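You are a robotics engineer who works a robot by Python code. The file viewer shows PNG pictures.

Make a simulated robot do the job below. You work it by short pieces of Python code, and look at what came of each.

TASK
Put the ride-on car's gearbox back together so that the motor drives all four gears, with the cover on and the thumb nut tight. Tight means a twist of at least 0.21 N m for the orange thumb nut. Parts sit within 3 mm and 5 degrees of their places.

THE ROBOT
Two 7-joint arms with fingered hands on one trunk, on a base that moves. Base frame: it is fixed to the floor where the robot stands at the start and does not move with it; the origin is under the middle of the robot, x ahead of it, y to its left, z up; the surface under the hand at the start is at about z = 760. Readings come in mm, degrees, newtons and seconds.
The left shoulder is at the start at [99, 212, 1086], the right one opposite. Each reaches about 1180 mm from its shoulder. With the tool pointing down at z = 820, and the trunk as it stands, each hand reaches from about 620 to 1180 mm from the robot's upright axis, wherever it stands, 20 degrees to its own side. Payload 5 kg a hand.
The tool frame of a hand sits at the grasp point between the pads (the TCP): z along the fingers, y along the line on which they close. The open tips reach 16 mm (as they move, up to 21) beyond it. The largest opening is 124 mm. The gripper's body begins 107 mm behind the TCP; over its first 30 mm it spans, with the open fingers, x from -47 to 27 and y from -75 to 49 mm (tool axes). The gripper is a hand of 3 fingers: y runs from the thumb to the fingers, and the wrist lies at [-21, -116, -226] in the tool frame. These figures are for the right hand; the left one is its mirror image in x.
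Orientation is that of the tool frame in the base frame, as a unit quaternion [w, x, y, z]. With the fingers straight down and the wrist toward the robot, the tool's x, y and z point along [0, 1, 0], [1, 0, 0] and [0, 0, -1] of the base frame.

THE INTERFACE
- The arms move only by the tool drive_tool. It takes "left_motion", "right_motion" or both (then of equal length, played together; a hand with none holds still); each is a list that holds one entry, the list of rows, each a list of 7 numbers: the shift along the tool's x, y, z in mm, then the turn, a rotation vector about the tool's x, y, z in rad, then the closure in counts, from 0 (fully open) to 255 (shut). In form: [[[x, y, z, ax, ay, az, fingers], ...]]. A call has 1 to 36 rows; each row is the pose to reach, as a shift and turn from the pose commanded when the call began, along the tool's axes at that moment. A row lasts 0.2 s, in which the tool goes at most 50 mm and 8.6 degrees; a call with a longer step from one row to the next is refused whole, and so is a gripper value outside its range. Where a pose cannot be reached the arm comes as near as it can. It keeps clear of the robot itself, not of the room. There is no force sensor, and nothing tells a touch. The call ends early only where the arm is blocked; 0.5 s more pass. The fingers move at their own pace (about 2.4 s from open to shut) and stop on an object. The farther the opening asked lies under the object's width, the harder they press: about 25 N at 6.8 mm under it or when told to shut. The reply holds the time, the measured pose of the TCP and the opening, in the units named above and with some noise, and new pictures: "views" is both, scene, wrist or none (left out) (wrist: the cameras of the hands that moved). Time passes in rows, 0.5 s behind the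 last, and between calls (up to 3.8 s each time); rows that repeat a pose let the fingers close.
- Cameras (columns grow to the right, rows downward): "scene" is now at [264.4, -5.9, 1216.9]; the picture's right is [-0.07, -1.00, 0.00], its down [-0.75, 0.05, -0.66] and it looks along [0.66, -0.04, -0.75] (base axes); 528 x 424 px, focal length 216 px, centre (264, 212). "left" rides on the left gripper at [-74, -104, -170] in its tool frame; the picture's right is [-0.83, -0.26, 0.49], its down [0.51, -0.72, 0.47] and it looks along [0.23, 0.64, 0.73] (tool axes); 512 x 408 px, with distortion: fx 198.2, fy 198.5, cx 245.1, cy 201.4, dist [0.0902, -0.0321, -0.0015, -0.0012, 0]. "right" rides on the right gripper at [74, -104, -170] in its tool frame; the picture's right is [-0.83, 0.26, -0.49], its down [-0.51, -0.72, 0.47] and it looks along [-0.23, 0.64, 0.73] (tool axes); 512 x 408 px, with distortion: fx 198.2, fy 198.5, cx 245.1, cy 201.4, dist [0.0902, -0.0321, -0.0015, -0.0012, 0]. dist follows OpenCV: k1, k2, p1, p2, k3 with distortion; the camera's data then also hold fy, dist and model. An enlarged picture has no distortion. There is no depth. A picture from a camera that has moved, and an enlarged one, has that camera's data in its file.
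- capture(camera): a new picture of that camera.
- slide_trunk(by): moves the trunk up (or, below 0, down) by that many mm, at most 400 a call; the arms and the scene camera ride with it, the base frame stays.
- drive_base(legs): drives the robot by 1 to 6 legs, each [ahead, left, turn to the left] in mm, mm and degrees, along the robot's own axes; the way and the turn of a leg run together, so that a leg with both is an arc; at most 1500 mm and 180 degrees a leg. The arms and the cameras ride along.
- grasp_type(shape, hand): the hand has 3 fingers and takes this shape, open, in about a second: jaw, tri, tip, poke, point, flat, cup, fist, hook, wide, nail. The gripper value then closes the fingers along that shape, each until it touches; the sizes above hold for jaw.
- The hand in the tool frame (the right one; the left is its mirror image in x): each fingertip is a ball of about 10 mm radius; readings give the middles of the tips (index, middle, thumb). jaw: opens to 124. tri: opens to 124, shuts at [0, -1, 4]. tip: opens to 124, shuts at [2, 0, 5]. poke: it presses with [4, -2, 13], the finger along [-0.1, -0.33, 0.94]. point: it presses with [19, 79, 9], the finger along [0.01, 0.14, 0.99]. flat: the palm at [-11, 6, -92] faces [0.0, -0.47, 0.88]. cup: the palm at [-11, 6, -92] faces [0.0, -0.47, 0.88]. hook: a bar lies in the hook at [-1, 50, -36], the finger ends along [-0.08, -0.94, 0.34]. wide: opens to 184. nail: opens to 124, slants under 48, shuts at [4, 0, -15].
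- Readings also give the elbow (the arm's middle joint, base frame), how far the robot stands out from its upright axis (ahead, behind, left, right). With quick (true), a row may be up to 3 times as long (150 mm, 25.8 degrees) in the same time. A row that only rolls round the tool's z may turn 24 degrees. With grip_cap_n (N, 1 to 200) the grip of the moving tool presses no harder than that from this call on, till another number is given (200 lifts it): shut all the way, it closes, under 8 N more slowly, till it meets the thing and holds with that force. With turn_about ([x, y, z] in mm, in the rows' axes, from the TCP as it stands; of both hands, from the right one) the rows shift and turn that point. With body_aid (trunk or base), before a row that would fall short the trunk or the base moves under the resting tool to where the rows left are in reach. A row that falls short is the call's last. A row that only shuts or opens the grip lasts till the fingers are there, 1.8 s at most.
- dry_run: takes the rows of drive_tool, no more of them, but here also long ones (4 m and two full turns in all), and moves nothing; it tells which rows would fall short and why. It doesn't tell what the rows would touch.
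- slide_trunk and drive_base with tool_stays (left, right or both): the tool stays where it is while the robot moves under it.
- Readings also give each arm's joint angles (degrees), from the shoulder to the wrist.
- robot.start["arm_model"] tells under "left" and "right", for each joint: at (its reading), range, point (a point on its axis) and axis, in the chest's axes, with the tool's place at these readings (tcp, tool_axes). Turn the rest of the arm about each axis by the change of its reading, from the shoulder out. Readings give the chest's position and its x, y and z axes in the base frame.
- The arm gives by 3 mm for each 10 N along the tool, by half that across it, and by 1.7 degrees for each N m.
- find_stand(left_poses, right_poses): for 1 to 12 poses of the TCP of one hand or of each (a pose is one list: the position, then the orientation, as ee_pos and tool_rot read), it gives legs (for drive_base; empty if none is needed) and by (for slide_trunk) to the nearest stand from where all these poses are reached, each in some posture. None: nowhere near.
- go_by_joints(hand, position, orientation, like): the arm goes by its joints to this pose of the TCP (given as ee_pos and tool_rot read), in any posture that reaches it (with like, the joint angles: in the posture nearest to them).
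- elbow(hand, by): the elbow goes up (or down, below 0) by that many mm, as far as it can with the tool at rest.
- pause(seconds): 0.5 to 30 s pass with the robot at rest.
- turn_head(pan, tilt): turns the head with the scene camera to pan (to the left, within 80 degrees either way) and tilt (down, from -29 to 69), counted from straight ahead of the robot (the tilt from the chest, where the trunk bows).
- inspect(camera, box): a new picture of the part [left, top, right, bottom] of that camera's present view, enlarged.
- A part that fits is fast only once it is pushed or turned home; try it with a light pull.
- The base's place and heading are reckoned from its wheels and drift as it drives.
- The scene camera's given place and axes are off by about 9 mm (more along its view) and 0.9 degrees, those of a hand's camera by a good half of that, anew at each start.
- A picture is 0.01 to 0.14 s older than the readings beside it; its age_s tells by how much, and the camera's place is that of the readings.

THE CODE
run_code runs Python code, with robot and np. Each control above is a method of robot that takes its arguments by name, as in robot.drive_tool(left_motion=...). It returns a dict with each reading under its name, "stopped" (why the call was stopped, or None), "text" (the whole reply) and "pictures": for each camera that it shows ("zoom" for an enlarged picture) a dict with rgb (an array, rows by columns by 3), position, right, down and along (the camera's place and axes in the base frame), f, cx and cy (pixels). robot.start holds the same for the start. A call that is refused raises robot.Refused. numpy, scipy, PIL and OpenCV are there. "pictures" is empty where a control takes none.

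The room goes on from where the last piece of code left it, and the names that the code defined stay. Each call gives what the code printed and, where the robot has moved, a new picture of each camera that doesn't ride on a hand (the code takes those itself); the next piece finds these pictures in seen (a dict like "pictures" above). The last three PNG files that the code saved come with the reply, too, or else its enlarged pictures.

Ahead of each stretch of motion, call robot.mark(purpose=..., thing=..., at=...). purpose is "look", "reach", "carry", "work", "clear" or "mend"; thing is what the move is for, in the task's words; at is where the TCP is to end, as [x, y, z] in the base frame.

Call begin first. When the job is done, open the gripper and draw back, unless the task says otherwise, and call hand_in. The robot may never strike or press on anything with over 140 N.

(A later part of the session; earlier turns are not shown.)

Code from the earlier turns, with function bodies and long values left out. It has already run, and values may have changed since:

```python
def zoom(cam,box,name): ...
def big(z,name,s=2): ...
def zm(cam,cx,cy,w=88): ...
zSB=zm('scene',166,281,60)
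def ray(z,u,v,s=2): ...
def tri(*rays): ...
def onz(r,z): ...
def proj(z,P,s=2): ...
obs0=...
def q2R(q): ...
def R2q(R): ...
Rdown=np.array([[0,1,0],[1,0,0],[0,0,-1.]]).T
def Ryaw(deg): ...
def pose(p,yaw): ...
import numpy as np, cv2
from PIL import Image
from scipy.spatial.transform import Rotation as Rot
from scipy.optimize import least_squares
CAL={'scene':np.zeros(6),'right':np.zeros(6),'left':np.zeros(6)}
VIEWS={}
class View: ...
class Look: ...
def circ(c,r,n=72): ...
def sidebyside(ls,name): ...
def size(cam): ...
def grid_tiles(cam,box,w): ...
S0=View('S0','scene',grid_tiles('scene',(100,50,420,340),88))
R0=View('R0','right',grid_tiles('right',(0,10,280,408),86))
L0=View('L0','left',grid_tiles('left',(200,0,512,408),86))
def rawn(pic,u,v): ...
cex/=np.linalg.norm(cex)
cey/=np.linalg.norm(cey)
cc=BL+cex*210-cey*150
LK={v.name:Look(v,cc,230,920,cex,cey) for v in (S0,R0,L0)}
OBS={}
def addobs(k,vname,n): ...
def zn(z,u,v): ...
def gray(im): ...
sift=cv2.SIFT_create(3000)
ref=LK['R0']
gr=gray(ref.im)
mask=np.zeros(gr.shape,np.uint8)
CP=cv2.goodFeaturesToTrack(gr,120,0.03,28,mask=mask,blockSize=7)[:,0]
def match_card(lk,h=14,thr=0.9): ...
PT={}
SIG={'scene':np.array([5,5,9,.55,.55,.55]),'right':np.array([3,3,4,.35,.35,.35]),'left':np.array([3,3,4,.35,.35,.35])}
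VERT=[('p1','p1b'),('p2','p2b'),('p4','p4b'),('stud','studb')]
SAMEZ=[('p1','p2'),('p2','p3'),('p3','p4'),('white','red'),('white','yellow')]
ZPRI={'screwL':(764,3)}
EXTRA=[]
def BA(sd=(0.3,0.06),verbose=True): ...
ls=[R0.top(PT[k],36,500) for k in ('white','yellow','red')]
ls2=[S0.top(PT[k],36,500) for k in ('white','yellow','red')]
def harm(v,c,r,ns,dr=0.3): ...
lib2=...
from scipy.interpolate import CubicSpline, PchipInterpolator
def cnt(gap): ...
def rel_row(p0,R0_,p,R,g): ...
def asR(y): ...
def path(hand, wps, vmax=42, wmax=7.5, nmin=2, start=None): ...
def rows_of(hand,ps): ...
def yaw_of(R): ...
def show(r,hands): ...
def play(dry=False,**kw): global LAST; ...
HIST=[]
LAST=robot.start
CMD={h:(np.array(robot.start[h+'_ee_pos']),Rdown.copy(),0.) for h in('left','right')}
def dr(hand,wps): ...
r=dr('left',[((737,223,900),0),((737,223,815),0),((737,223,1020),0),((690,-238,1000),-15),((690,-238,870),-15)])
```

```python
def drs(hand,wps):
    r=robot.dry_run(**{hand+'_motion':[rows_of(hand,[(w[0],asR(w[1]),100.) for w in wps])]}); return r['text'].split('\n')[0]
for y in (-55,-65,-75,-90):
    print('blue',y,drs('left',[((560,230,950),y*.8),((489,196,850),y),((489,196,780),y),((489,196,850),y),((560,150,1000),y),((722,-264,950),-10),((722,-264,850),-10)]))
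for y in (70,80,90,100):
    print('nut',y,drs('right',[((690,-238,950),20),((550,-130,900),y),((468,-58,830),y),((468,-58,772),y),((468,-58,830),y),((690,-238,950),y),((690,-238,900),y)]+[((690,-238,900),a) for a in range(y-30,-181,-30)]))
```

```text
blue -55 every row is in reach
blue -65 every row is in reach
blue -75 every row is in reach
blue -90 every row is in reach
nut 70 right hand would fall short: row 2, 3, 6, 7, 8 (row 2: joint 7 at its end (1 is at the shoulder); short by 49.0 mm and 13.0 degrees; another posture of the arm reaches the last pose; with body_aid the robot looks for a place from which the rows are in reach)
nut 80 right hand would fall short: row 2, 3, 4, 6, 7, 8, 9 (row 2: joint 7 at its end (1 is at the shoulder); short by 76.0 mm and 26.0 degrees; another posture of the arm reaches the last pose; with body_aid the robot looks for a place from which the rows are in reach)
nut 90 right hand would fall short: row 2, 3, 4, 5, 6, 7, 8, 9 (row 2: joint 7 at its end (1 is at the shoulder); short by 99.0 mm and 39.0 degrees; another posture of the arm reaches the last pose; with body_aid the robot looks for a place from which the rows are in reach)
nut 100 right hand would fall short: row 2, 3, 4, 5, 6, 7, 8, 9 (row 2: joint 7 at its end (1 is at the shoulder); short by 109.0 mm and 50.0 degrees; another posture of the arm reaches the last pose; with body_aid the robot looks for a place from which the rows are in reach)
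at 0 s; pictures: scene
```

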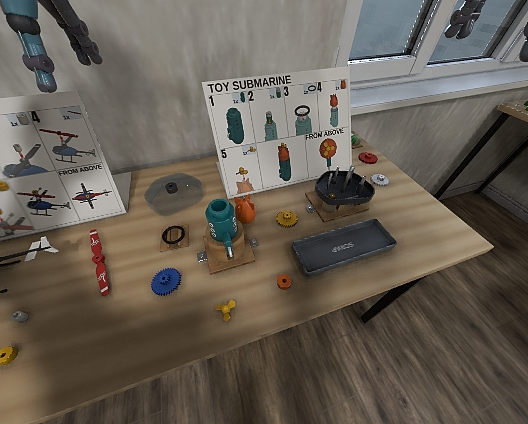

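```python
robot.mark(purpose='reach',thing='white gear',at=[785,-402,784])
r=robot.grasp_type(shape='tip',hand='right'); show(r,['right'])
ps=path('right',[((785,-402,900),-22,cnt(42))])
r=play(right=ps)
R=robot.capture(camera='right')['pictures']['right']; big(R,'a')
big(zm('scene',385,120,130),'b')
```

```text
right pos [ 661.  -359.1 1145.5] cmd [ 661.  -359.1 1145.5] yaw 0.00 z-axis [0. 0.] gap 119.1 tips [[1.0, 67.4, 4.8], [-13.1, -4.0, -50.8], [0.3, -72.0, 2.0]] 
   q [111.3, 60.5, -30.4, 115.0, -106.8, 109.4, -140.9] elbow [350.6, -618.3, 1051.5]
t 0.9 stopped None chest [83.4, 0.5, 1096.8] base [2.5, -2.1, -0.2]
9 rows
right pos [ 783.5 -402.7  900.4] cmd [ 785. -402.  900.] yaw -21.76 z-axis [-0.13  0.19] gap 46.9 tips [[0.8, 32.4, 5.5], [-13.9, -3.6, -56.7], [0.4, -34.6, 3.7]] 
   q [97.1, 62.5, -48.1, 108.7, -129.7, 89.4, -123.3] elbow [323.7, -625.1, 989.8]
t 3.2 stopped None chest [83.4, 0.6, 1097.2] base [2.5, -2.1, -0.2]
at 3 s; pictures: scene, a.png, b.png
```

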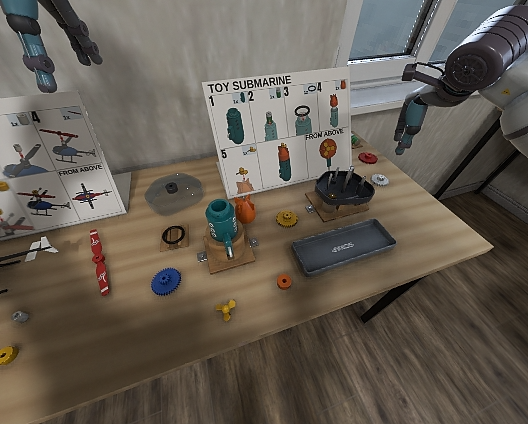

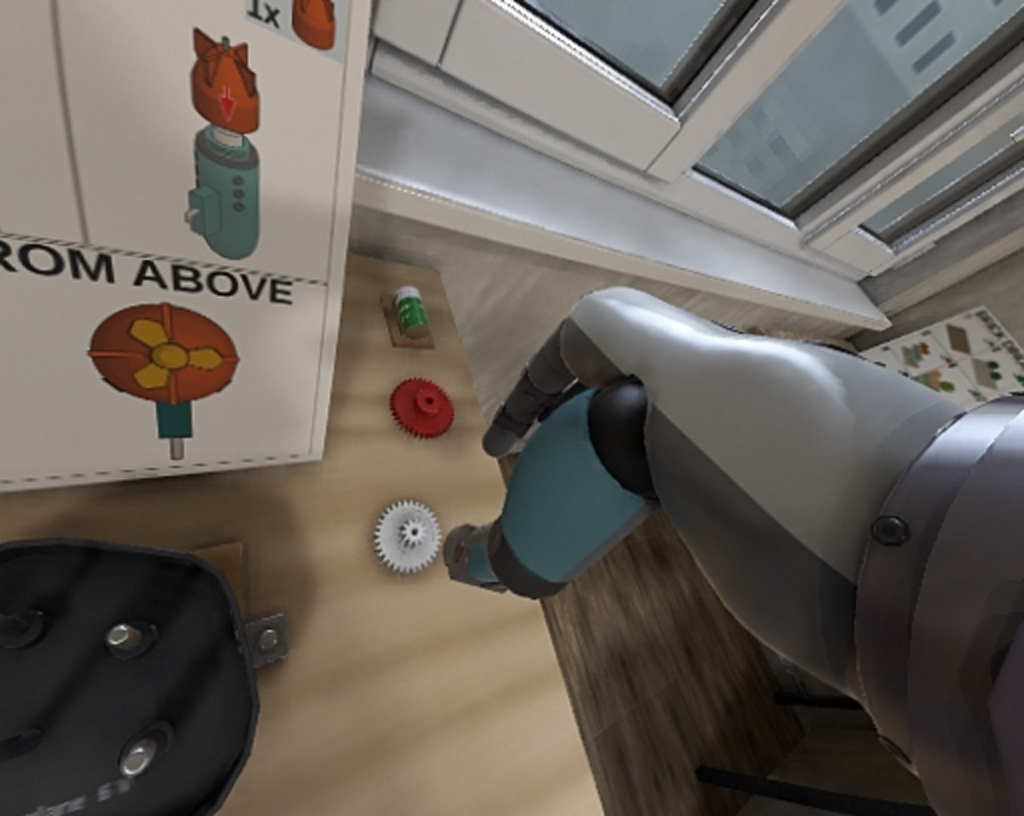

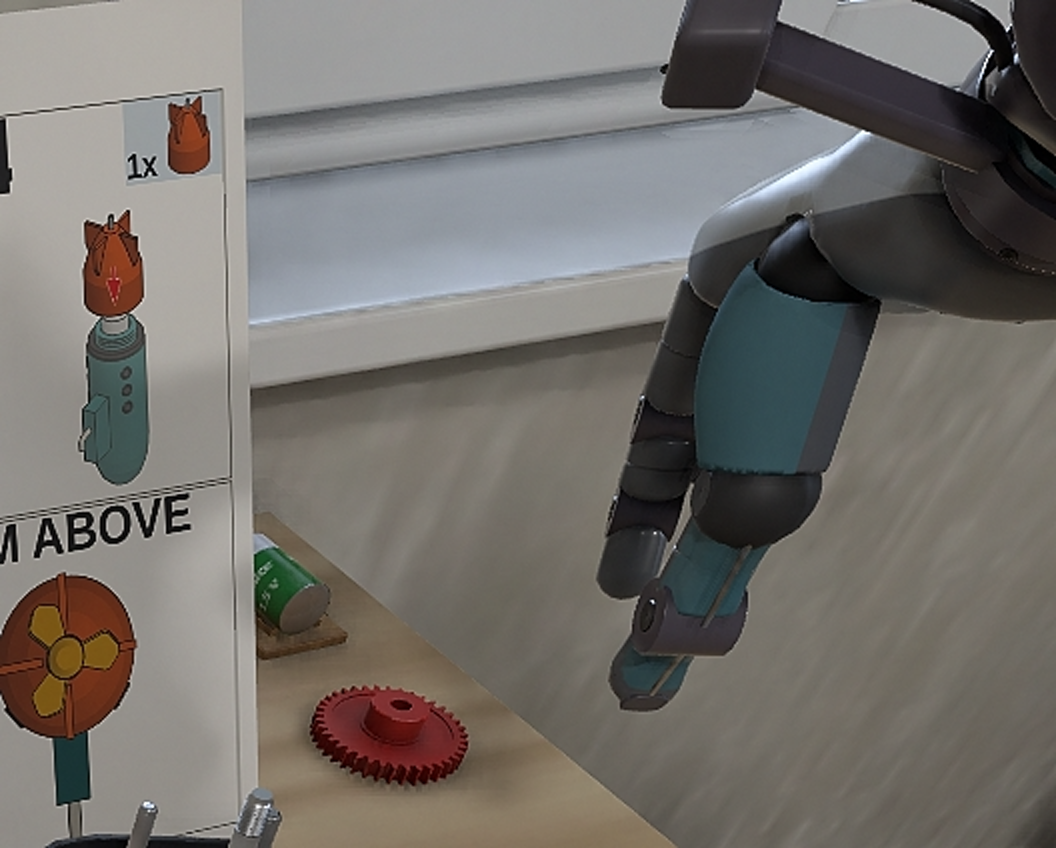

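```python
print({k:v for k,v in R.items() if k!='rgb'})
# nominal camera in tool frame, from start
def cam_in_tool(v,pos,Rt): return Rt.T@(v.p0-pos),Rt.T@v.R0
print(cam_in_tool(R0,np.array(robot.start['right_ee_pos']),Rdown))
R1=View('R1','right',grid_tiles('right',(0,0,290,408),86),read=LAST)
print(cam_in_tool(R1,np.array(LAST['right_ee_pos']),q2R(LAST['right_tool_rot'])), np.std([t['position'] for t in R1.tiles],0),R1.tiles[0]['position'],R1.tiles[-1]['position'])
LK['R1']=Look(R1,cc,230,920,cex,cey); match_card(LK['R1'])
def sheet(v,keys,half=9,N=300,name='a',cols=5,g=.7,cross=True):
    global SH
    SH={}; ims=[]
    for k in keys:
        l=v.top(PT[k],half,N).gain(g); SH[k]=l; im=l.im.copy()
        if cross:
            for a,b in(((N//2-6,N//2),(N//2+6,N//2)),((N//2,N//2-6),(N//2,N//2+6))): cv2.line(im,a,b,(0,255,0),1)
        cv2.putText(im,k,(3,15),0,.5,(255,255,0),1); ims.append(im)
    while len(ims)%cols: ims.append(ims[0]*0)
    Image.fromarray(np.concatenate([np.concatenate(ims[i:i+cols],1) for i in range(0,len(ims),cols)],0)).save(name+'.png')
sheet(R1,['p3','p4','white','red'],cols=4,name='a'); sheet(R0,['p1','p2','p3','p4','stud','white','red','yellow'],cols=4,name='b');sheet(S0,['p1','p2','p3','p4','stud','white','red','yellow'],cols=4,name='c')
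```

```text
{'position': array([ 715. , -295.5, 1071.2]), 'right': array([-0.07, -0.87,  0.49]), 'down': array([-0.86, -0.2 , -0.47]), 'along': array([ 0.51, -0.45, -0.73]), 'f': 198.2, 'cx': 245.1, 'cy': 201.4, 'fy': 198.5, 'dist': array([ 0.09, -0.03, -0.  , -0.  ,  0.  ]), 'model': 'radial', 'age_s': 0.036}
(array([  74.5, -103.2, -169.4]), array([[-0.83, -0.51, -0.23],
       [ 0.26, -0.72,  0.64],
       [-0.49,  0.47,  0.73]]))
(array([  74.55, -103.93, -170.29]), array([[-0.83, -0.51, -0.23],
       [ 0.26, -0.72,  0.64],
       [-0.49,  0.47,  0.73]])) [0. 0. 0.] [ 715.  -295.5 1071.2] [ 715.  -295.5 1071.2]
R1 inl 72 matched 21
at 3 s; pictures: a.png, b.png, c.png
```

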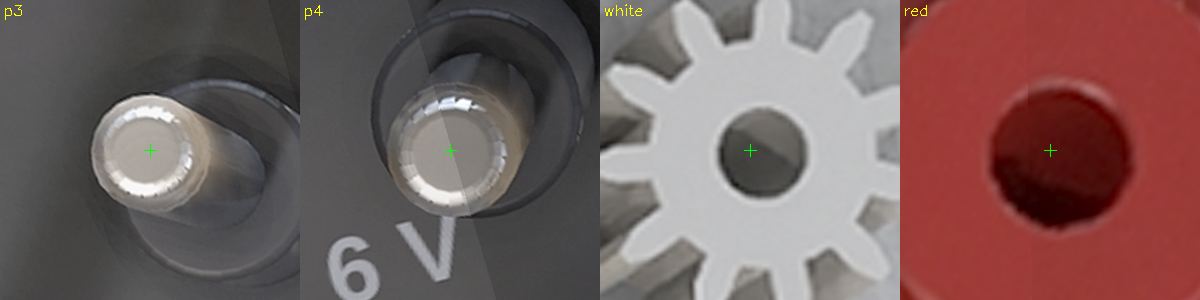

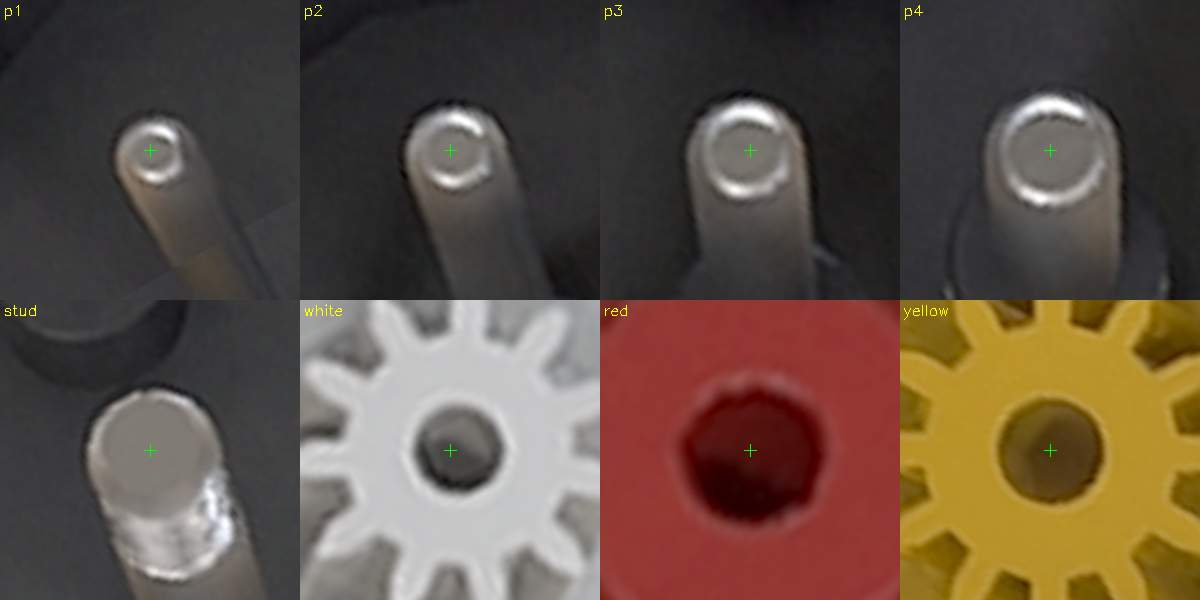

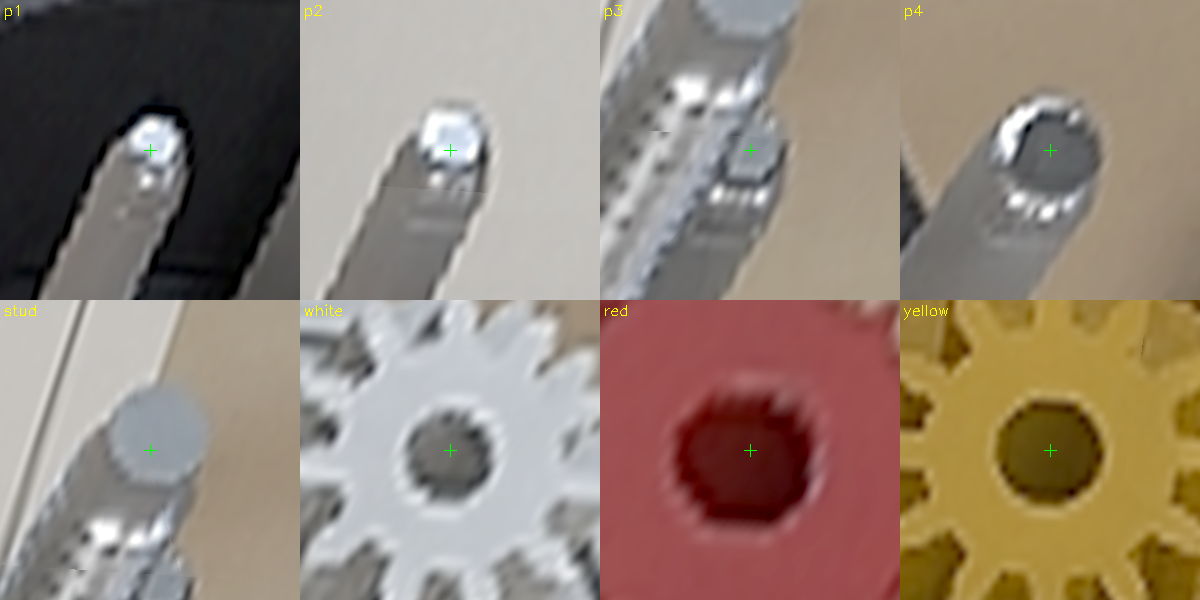

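```python
def pick(v,d,half=9,N=300):
    for k,(u,w) in d.items():
        c=PT[k]; res=2*half/N
        addobs(k,v.name,v.norm(c+np.array([-(w*res-half),-(u*res-half),0])))
pick(R1,dict(p3=(145,149),p4=(147,152),white=(163,153),red=(161,157)))
pick(R0,dict(p1=(155,152),p2=(154,148),p3=(146,150),p4=(152,151),stud=(154,146),white=(159,149),red=(153,155),yellow=(151,151)))
pick(S0,dict(p1=(156,141),p2=(152,139),p3=(153,146),p4=(156,151),stud=(159,135),white=(151,156),red=(146,158),yellow=(150,151)))
BA()
for a,b in(('motor','p1'),('p1','p2'),('p2','p3'),('p3','p4')): print(a,b,np.linalg.norm((PT[a]-PT[b])[:2]))
R1.top(PT['white'],36,900).gain(.9).save('a')
tips=lambda r,h:np.array(r[h+'_ee_pos'])+np.array(r[h+'_fingertips'])@q2R(r[h+'_tool_rot']).T
def ballplot(l,P,r=10,col=(0,255,0)):
    p,_=l.v.pose()
    for c in np.reshape(P,(-1,3)):
        a=(c-p)/np.linalg.norm(c-p); e1=np.cross(a,[0,0,1]); e1/=np.linalg.norm(e1); e2=np.cross(a,e1); t=np.linspace(0,6.283,40)
        l.dots(c+r*(np.cos(t)[:,None]*e1+np.sin(t)[:,None]*e2),col)
    return l
ballplot(R1.look(LAST['right_ee_pos'],70),tips(LAST,'right')).gain(.7).save('b')
S1=View('S1','scene',grid_tiles('scene',(300,90,440,230),88))
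ballplot(S1.look(LAST['right_ee_pos'],70),tips(LAST,'right')).gain(.7).save('c')
print(S1.p0,S0.p0)
```

```text
scene [-6.94 -5.76 15.57 -0.02  0.03 -0.15] +- [2.04 1.97 2.16 0.14 0.13 0.16]
right [ 3.63  0.71 -7.67  0.06 -0.34 -0.27] +- [1.56 1.61 1.82 0.13 0.11 0.16]
left [ 3.2   1.56  5.23  0.26 -0.27  0.05] +- [2.03 2.01 2.31 0.14 0.15 0.15]
L0 74 rms 0.11 d [ 0.03  0.02  0.03  0.01 -0.01  0.  ] []
R0 118 rms 0.15 d [ 0.05 -0.04 -0.05 -0.04  0.03  0.03] []
R1 25 rms 0.07 d [-0.01  0.05  0.01  0.04 -0.04 -0.03] []
S0 58 rms 0.19 d [-0.02 -0.02  0.02 -0.    0.   -0.  ] []
p1 [ 703.01 -200.31  863.68] [1.65 1.65 1.91]
p2 [ 728.99 -225.66  863.69] [1.64 1.63 1.91]
p3 [ 722.92 -264.07  863.82] [1.59 1.6  1.9 ]
p4 [ 685.89 -279.97  863.79] [1.57 1.58 1.9 ]
stud [ 690.31 -239.44  896.03] [1.59 1.6  1.92]
motor [ 669.23 -203.95  819.45] [1.66 1.67 1.95]
p1b [ 703.08 -200.27  810.41] [1.68 1.67 1.95]
studb [ 690.29 -239.06  809.91] [1.63 1.65 1.96]
p2b [ 728.95 -225.62  820.22] [1.66 1.65 1.95]
p4b [ 685.56 -279.74  840.61] [1.58 1.6  1.95]
screwL [ 679.05 -157.4   763.77] [1.76 1.74 1.93]
white [ 785.32 -403.13  776.52] [1.63 1.62 1.96]
red [ 905.17 -411.57  776.56] [1.8  1.68 1.98]
yellow [646.55 -86.67 776.55] [1.83 1.8  1.94]
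cover [737.33 222.1  816.11] [2.42 2.09 2.09]
motor p1 33.974070802871
p1 p2 36.30616908984307
p2 p3 38.891406413906545
p3 p4 40.3012994273974
[ 264.4   -5.8 1217.3] [ 264.4   -5.9 1216.9]
at 3 s; pictures: a.png, b.png, c.png
```

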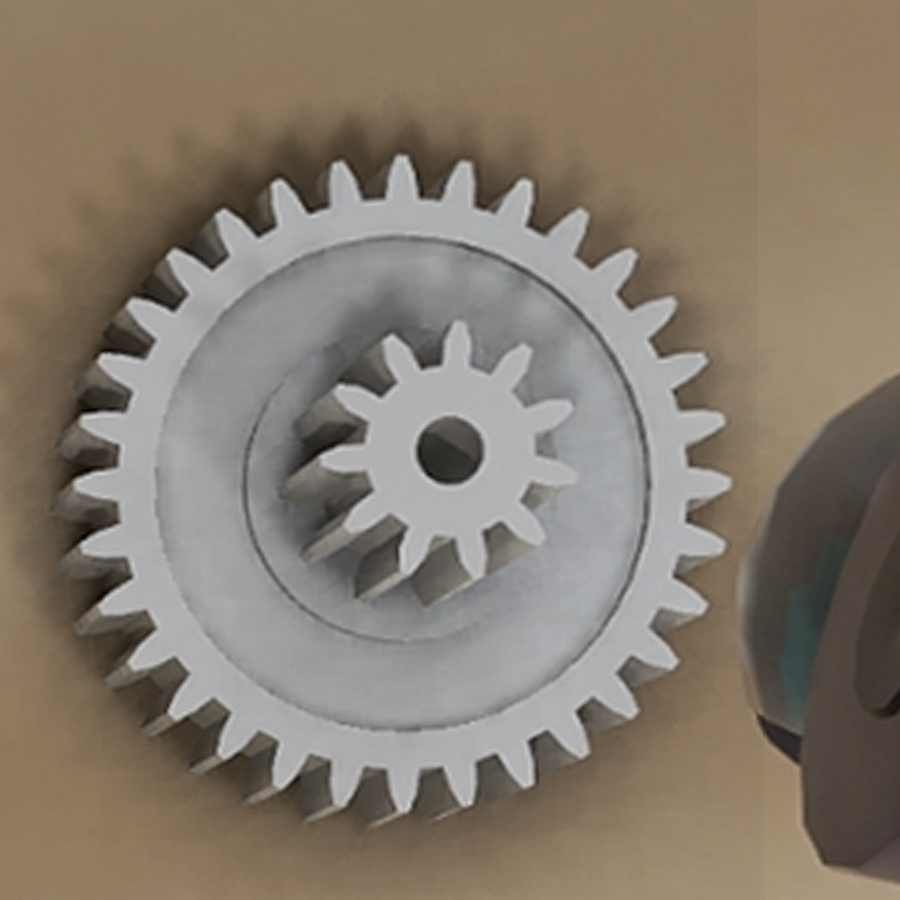

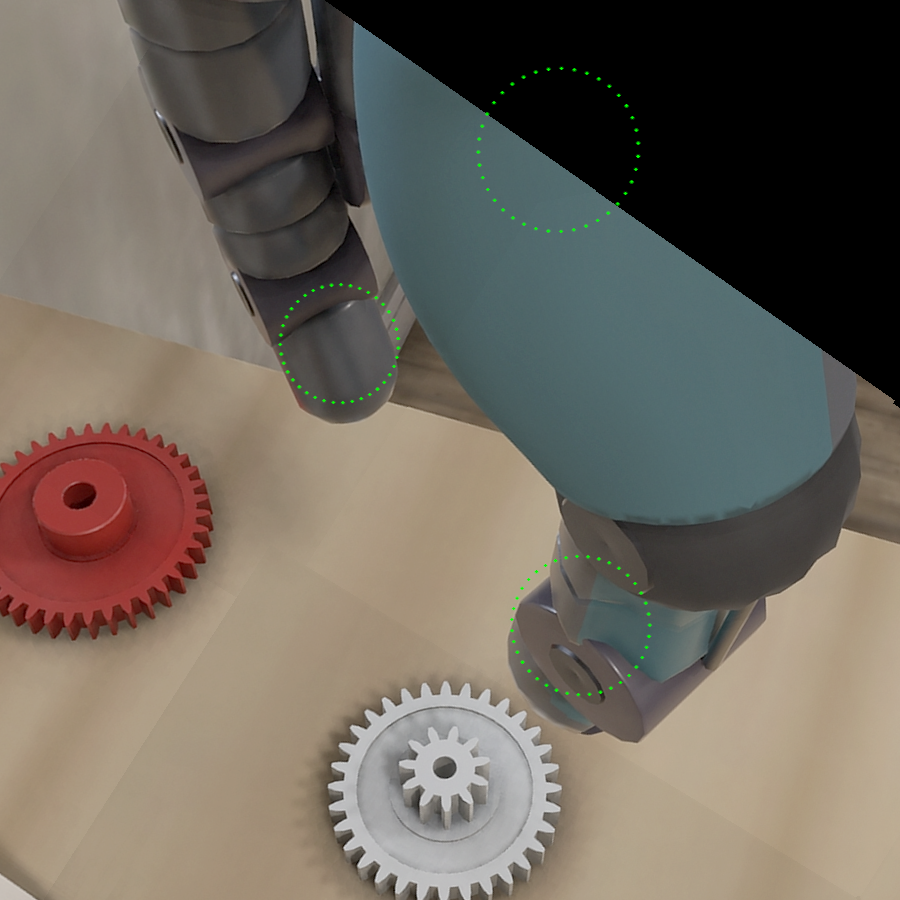

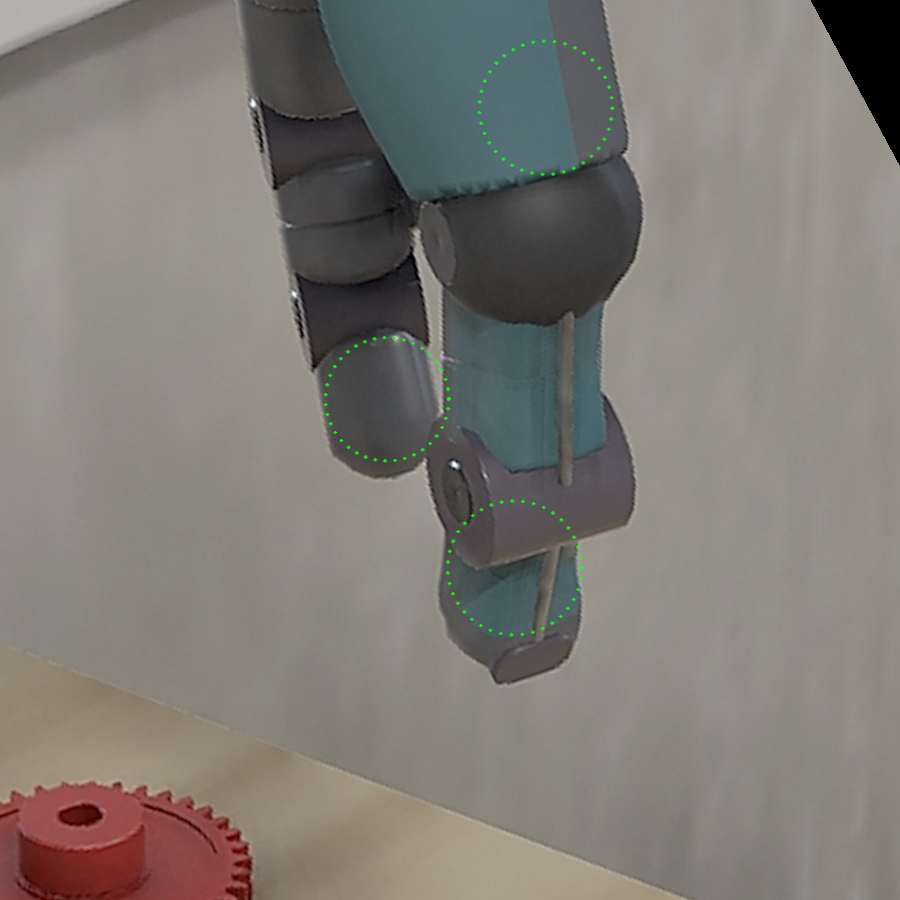

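```python
tp=tips(LAST,'right')
la=[R1.look(tp[0]+[0,0,-3],22,600).gain(.6),S1.look(tp[0]+[0,0,-3],22,600).gain(.6)]
lb=[R1.look(tp[2]+[0,0,-3],22,600).gain(.6),S1.look(tp[2]+[0,0,-3],22,600).gain(.6)]
sidebyside(la,'a'); sidebyside(lb,'b')
S1L=View('S1L','scene',grid_tiles('scene',(0,10,120,110),88))
tl=tips(robot.start,'left')
sidebyside([ballplot(v.look((tl[0]+tl[1])/2,35,700).gain(.6),tl) for v in (L0,S1L)],'c')
```

```text
at 3 s; pictures: a.png, b.png, c.png
```

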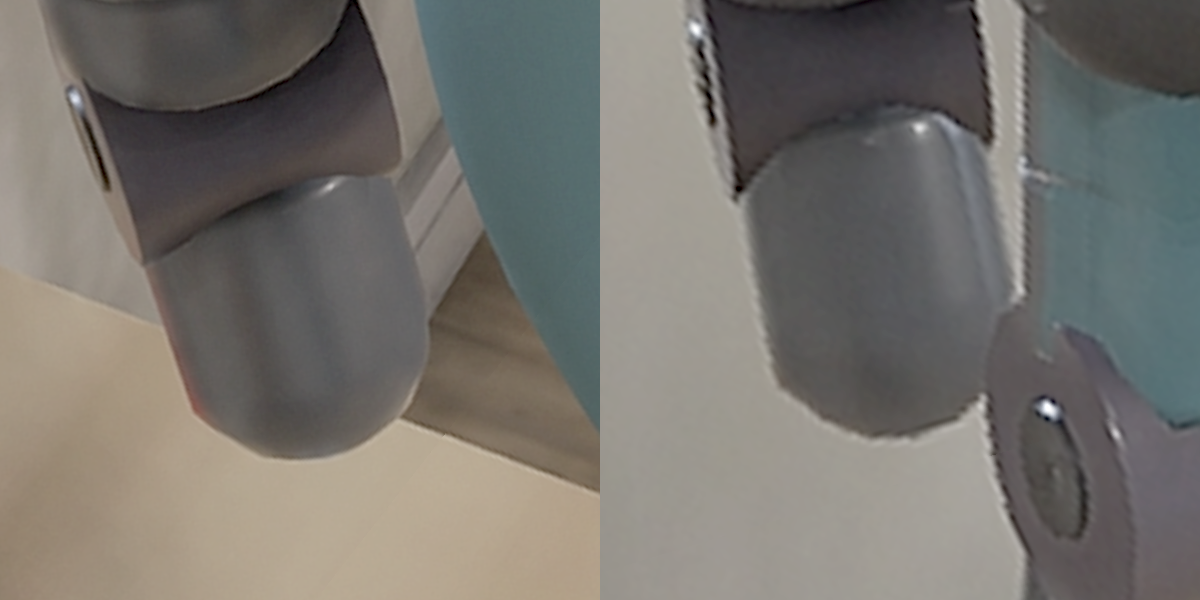

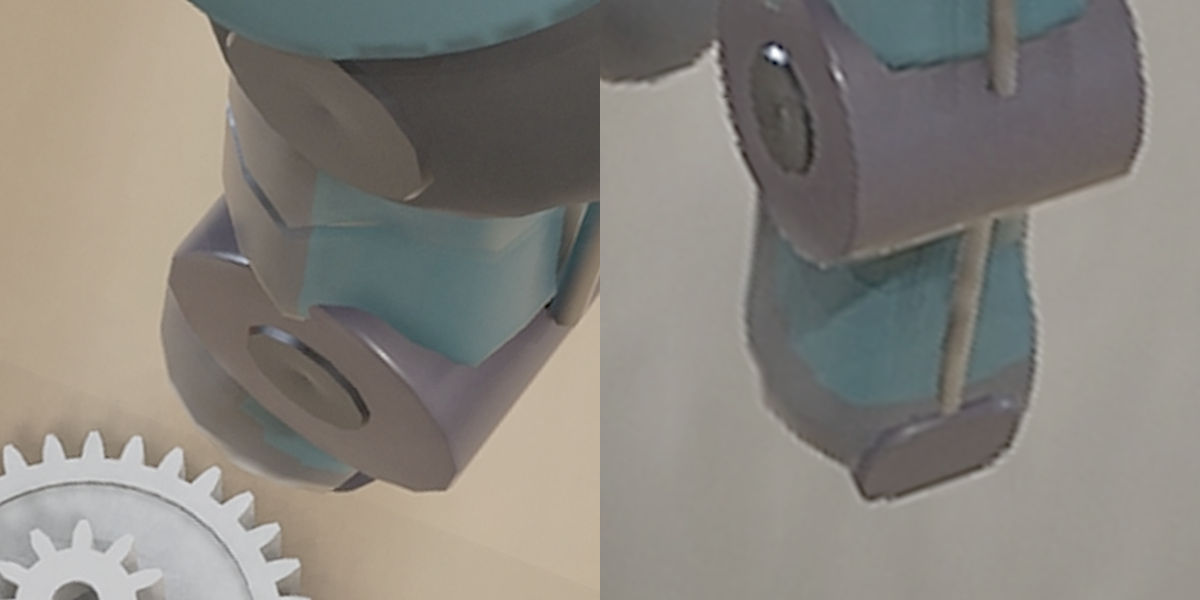

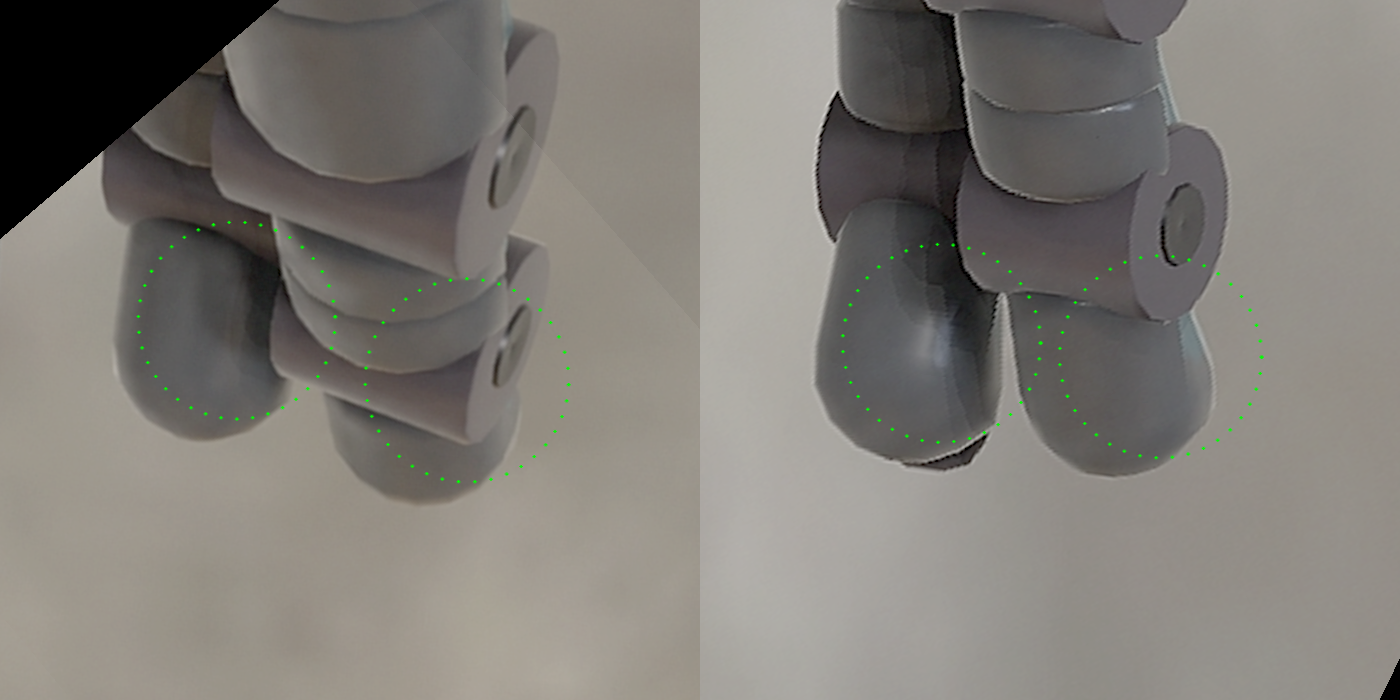

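```python
CIT=(np.array([74.5,-103.6,-169.9]),(Rdown.T@R0.R0+q2R(LAST['right_tool_rot']).T@R1.R0)/2)
def toolpose(v):
    c,Rc=CIT
    if v.cam=='left':
        M=np.diag([-1,1,1.]); c=M@c; Rc=M@Rc@M
    Rt=v.R0@Rc.T; U,_,Vt=np.linalg.svd(Rt); Rt=U@Vt
    return v.p0-Rt@c,Rt
pt,Rt=toolpose(R1); print(pt,yaw_of(Rt),LAST['right_ee_pos'])
def st(l1,a,l2,b): return tri(l1.v.ray(l1.n(*a)),l2.v.ray(l2.n(*b)))
for nm,ls,a,b in(('index ball',la,(307,340),(287,318)),('index pin',la,(88,137),(106,75)),('thumb pin',lb,(305,380),(178,118)),('nail corner',lb,(337,490),(265,497))):
    P,e=st(ls[0],a,ls[1],b); print(nm,Rt.T@(P-pt),e)
lc=[v.look((tl[0]+tl[1])/2,35,700) for v in (L0,S1L)]
pl,Rl=toolpose(L0)
for nm,a,b in(('Lmid ball',(202,352),(207,368)),('Lidx ball',(426,410),(416,378)),('Lidx pin',(513,346),(482,226))):
    P,e=st(lc[0],a,lc[1],b); print(nm,Rl.T@(P-pl),e)
print(robot.start['left_fingertips'],pl)
```

```text
[ 782.92 -402.65  900.75] -21.824777444148808 [783.5, -402.7, 900.4]
index ball [ 2.89 28.77  8.05] [0.3, 0.3]
index pin [13.61 40.68 -7.44] [0.07, 0.07]
thumb pin [ 13.73 -47.72 -16.13] [0.22, 0.22]
nail corner [  5.97 -43.28  17.78] [0.19, 0.19]
Lmid ball [17.81 68.08  8.25] [0.14, 0.14]
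Lidx ball [-6.67 67.88  6.84] [0.09, 0.09]
Lidx pin [-17.33  61.94 -10.18] [0.16, 0.16]
[[-8.7, 71.1, 4.6], [16.4, 70.9, 5.6], [-0.2, -72.2, 1.4]] [ 729.69  295.63 1099.  ]
at 3 s; pictures: none, as the robot has not moved
```

```python
def known(name,Pk,obs,s=0.7):
    for l,uv in obs: addobs(name,l.v.name,l.n(*uv))
    EXTRA.append(lambda g,name=name,Pk=np.array(Pk),s=s:(g(name)-Pk)/s)
ft=np.array(LAST['right_fingertips']); fl=np.array(robot.start['left_fingertips'])
known('Ridx',pt+Rt@ft[0],[(la[0],(307,340)),(la[1],(287,318))])
known('Rthumb',pt+Rt@ft[2],[(lb[0],(305,345)),(lb[1],(294,322))],1.0)
known('Lmid',pl+Rl@fl[1],[(lc[0],(202,352)),(lc[1],(207,368))])
known('Lidx',pl+Rl@fl[0],[(lc[0],(426,410)),(lc[1],(416,378))])
ZPRI.clear()
LK['S1']=Look(S1,cc,230,920,cex,cey); match_card(LK['S1'])
BA()
for a,b in(('motor','p1'),('p1','p2'),('p2','p3'),('p3','p4')): print(a,b,np.linalg.norm((PT[a]-PT[b])[:2]))
lib3=r'''
from scipy.ndimage import gaussian_filter, map_coordinates
MOD=1.6
def tooth_outline(N,ph,k=3):
    # points and outward normals on the flanks and tips of a gear's top face (gear frame, 2D)
    rp=MOD*N/2; ra=rp+MOD; pts=[];nr=[]
    prof=TOOTH['big' if N>20 else 'small']
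    for i in range(N):
        a=ph+2*np.pi*i/N; e=np.array([np.cos(a),np.sin(a)]); t=np.array([-e[1],e[0]])
        for dr,hw,sl in prof:
            for sg in(-1,1):
                pts.append(e*(rp+dr)+t*hw*sg); n=t*sg+e*sl; nr.append(n/np.linalg.norm(n))
        pts.append(e*ra); nr.append(e)
        a+=np.pi/N; e=np.array([np.cos(a),np.sin(a)]); pts.append(e*(rp-1.25*MOD)); nr.append(e)
    return np.array(pts),np.array(nr)
TOOTH={'big':[(-1.2,1.2,.15),(-.2,1.03,.25),(.8,.66,.45)],'small':[(-1.2,1.08,0),(-.2,1.05,.2),(.8,.66,.55)]}
GEAR={'white':dict(N=32,n=11,hole=2.7),'yellow':dict(N=34,n=12,hole=3.2),'blue':dict(N=36,n=12,hole=3.7),'red':dict(N=38,n=0,hole=4.2)}
def phase(v,c,N,R=np.eye(3),rr=(-.8,-.3,.2,.7),arc=None,chan=None):
    a=np.linspace(0,2*np.pi,1440,endpoint=False)
    P=np.asarray(c,float)+(MOD*N/2+np.array(rr))[:,None,None]*(np.stack([np.cos(a),np.sin(a),0*a],1)@R.T)[None]
    im=v.sample(P).astype(float); g=(im@(np.array([1,1,1])/3. if chan is None else np.array(chan))).mean(0)
    w=np.ones_like(a) if arc is None else ((np.degrees(a)-arc[0])%360<(arc[1]-arc[0])%360)*1.
    g=(g-(g*w).sum()/w.sum())*w
    z=(g*np.exp(1j*N*a)).sum()/w.sum(); return float(np.degrees(np.angle(z))/N),float(abs(z))
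def gear_pts(name,c,phN,phn,R=np.eye(3),H=11.):
    G=GEAR[name]; out=[]
    p,n=tooth_outline(G['N'],np.radians(phN)); out.append((np.c_[p,np.full(len(p),-H)],np.c_[n,0*n[:,0]],0))
    if G['n']: p,n=tooth_outline(G['n'],np.radians(phn))
    else: n=circ((0,0,0),1,60)[:,:2]; p=n*12
    out.append((np.c_[p,np.zeros(len(p))],np.c_[n,0*n[:,0]],1))
    n=circ((0,0,0),1,36); out.append((n*G['hole'],-n,2))
    P=np.concatenate([o[0] for o in out]);Nn=np.concatenate([o[1] for o in out]);K=np.concatenate([np.full(len(o[0]),o[2]) for o in out])
    return np.asarray(c)+P@R.T,Nn@R.T,K
'''
open('lib3.py','w').write(lib3); exec(lib3)
c=PT['white']
phN=phase(R1,c-[0,0,11],32,chan=(0,0,1)); phn=phase(R1,c,11,chan=(0,0,1)); print(phN,phn)
P,_,_=gear_pts('white',c,phN[0],phn[0])
R1.top(c,36,1000).dots(P,(255,0,0)).save('a'); S1.top(c,46,1000).dots(P,(255,0,0)).save('b')
```

```text
S1 inl 106 matched 12
scene [-6.42 -9.43 15.05 -0.02  0.16 -0.12] +- [1.07 1.16 0.85 0.12 0.08 0.08]
right [ 6.75 -2.14 -8.39 -0.05 -0.25 -0.27] +- [0.67 0.73 0.64 0.1  0.09 0.09]
left [ 2.07 -2.32  5.11  0.31 -0.12  0.08] +- [0.79 0.69 1.13 0.12 0.13 0.08]
L0 76 rms 0.12 d [ 0.02 -0.02  0.03  0.01 -0.    0.  ] []
R0 118 rms 0.15 d [ 0.09  0.06 -0.17 -0.06  0.03  0.03] []
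R1 27 rms 0.14 d [-0.02 -0.08  0.12  0.06 -0.04 -0.04] []
S0 58 rms 0.18 d [-0.01 -0.04 -0.   -0.01  0.01 -0.01] []
S1 14 rms 0.58 d [-0.02  0.    0.03  0.    0.    0.02] []
S1L 2 rms 0.5 d [-0.    0.01 -0.02  0.   -0.01 -0.  ] []
p1 [ 705.   -202.35  866.72] [0.58 0.49 0.72]
p2 [ 730.94 -227.76  866.76] [0.59 0.49 0.7 ]
p3 [ 724.78 -266.19  866.93] [0.54 0.48 0.68]
p4 [ 687.69 -282.05  866.94] [0.55 0.5  0.69]
stud [ 692.27 -241.43  899.1 ] [0.57 0.5  0.74]
motor [ 671.18 -205.99  822.49] [0.6  0.51 0.81]
p1b [ 705.04 -202.39  813.42] [0.61 0.5  0.81]
studb [ 692.19 -241.15  812.97] [0.6  0.52 0.82]
p2b [ 730.88 -227.78  823.26] [0.62 0.5  0.8 ]
p4b [ 687.4  -281.8   843.74] [0.59 0.52 0.79]
screwL [ 681.03 -159.54  766.76] [0.66 0.52 0.88]
white [ 786.95 -405.59  779.68] [0.66 0.6  0.79]
red [ 906.79 -414.17  779.76] [0.83 0.65 0.85]
yellow [648.62 -88.75 779.6 ] [0.65 0.53 0.79]
cover [740.1  219.99 818.44] [0.88 0.53 0.96]
Ridx [ 812.78 -413.68  895.11] [0.55 0.52 0.58]
Rthumb [ 751.47 -388.72  896.68] [0.54 0.54 0.66]
Lmid [ 800.7   311.69 1092.99] [0.52 0.5  0.5 ]
Lidx [ 800.51  287.13 1094.51] [0.51 0.47 0.49]
motor p1 34.0134930611471
p1 p2 36.31643415020174
p2 p3 38.92349131670364
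p3 p4 40.33870778771864
(0.17454425505685228, 34.65733118596903) (-3.5210891781391, 24.46777117645392)
at 3 s; pictures: a.png, b.png
```

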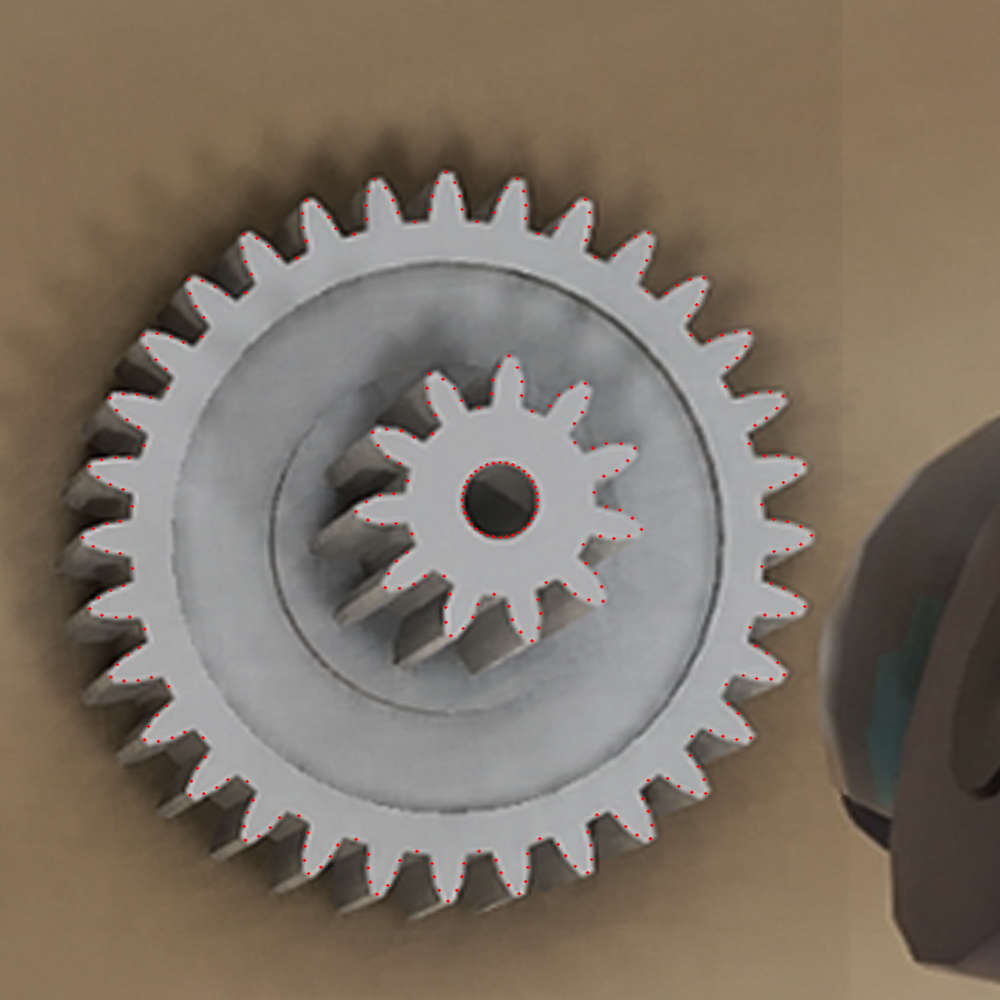

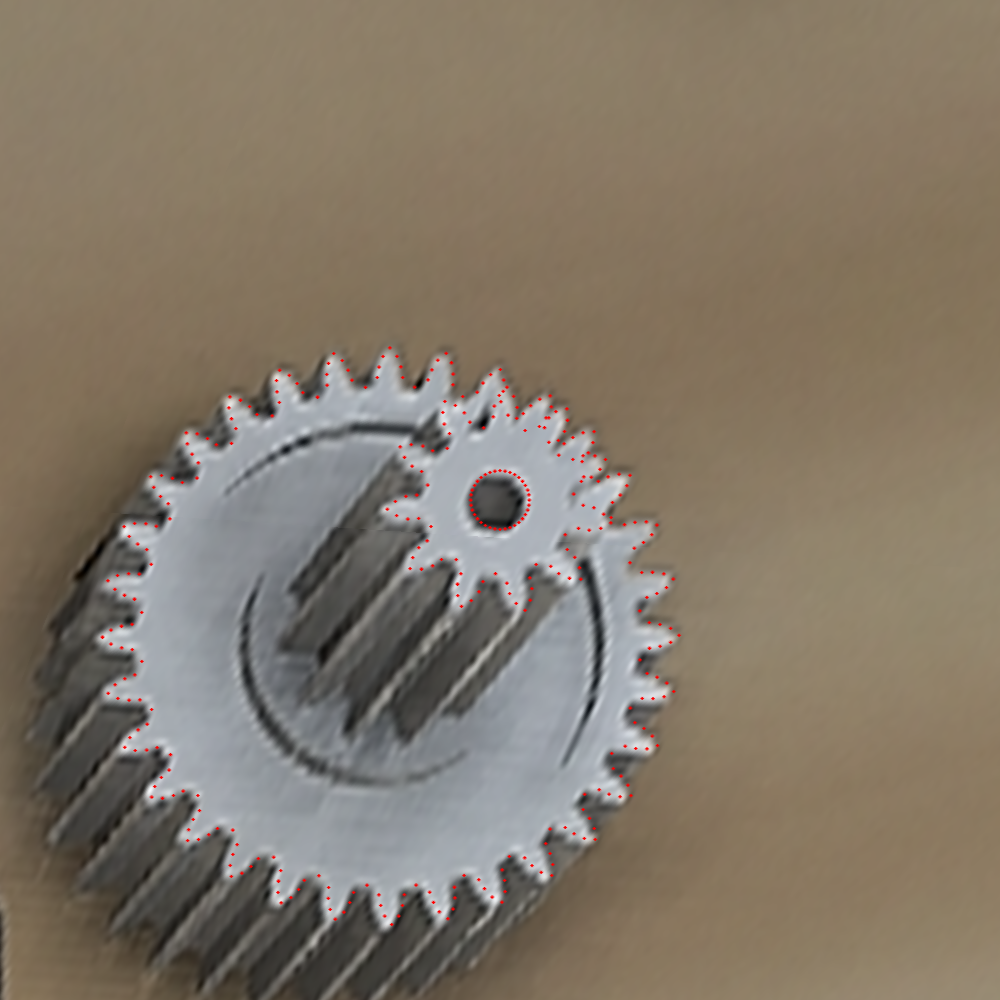

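```python
def goal(hand,v,p,R):
    # commanded pose that should bring the actual tool pose to (p,R), from the offset seen in view v
    pa,Ra=toolpose(v); pc,Rc,_=CMD[hand]
    return np.asarray(p,float)+(pc-pa), asR(R)@Ra.T@Rc
Rg=Ryaw(-20); tg=PT['white']-Rg@np.array([1.2,-.5,0]); tg[2]=787.5
pg,Rc=goal('right',R1,tg,Rg); print(tg,pg)
robot.mark(purpose='reach',thing='white gear',at=[float(x) for x in tg])
ps=path('right',[(pg+[0,0,25],Rc,195),(pg,Rc,197)],vmax=28)
r=play(right=ps)
def pix(v_or_cam,P):
    pic=robot.capture(camera=v_or_cam)['pictures'][v_or_cam]
    q=np.asarray(P,float).reshape(-1,3)-pic['position']; Rm=np.stack([pic['right'],pic['down'],pic['along']],1); q=q@Rm
    K=np.array([[pic['f'],0,pic['cx']],[0,pic.get('fy',pic['f']),pic['cy']],[0,0,1]])
    return cv2.projectPoints(q,np.zeros(3),np.zeros(3),K,pic.get('dist',np.zeros(5)))[0][:,0],pic
def snap(name,cam,pts,margin=30,full=True):
    uv,pic=pix(cam,pts); W,H=size(cam); w=86 if cam!='scene' else 88
    box=(uv[:,0].min()-margin,uv[:,1].min()-margin,uv[:,0].max()+margin,uv[:,1].max()+margin)
    tl=grid_tiles(cam,box,w)
    if full: tl.append(robot.inspect(camera=cam,box=[0,0,W,H])['pictures']['zoom'])
    return View(name,cam,tl,raw=pic,read=LAST)
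R2=snap('R2','right',[PT['white']],55); S2=snap('S2','scene',[PT['white']],30)
pt,Rt=toolpose(R2); print('actual',pt,yaw_of(Rt),np.degrees(Rt[:2,2]),'gear in tool',Rt.T@(PT['white']-pt))
tp=pt+np.array(LAST['right_fingertips'])@Rt.T
ballplot(R2.look(PT['white'],45),tp).gain(.8).dots(P,(255,0,0)).save('a'); ballplot(S2.look(PT['white'],45),tp).gain(.8).save('b')
```

```text
[ 787.01 -406.89  787.5 ] [ 789.09 -406.24  786.75]
7 rows
right pos [ 788.1 -405.4  786.5] cmd [ 789.09 -406.24  786.75] yaw -20.36 z-axis [0.09 0.07] gap 25.9 tips [[1.9, 22.3, 4.6], [-13.9, -3.6, -56.7], [0.1, -24.2, 3.5]] 
   q [88.3, 63.0, -51.3, 107.3, -135.7, 78.6, -121.1] elbow [304.8, -624.6, 957.8]
t 5.0 stopped None chest [83.4, 0.4, 1097.2] base [2.5, -2.1, -0.2]
actual [ 788.13 -406.42  787.37] -20.46691712898491 [-0.1   0.17] gear in tool [ 0.35 -1.37  7.7 ]
at 5 s; pictures: scene, a.png, b.png
```

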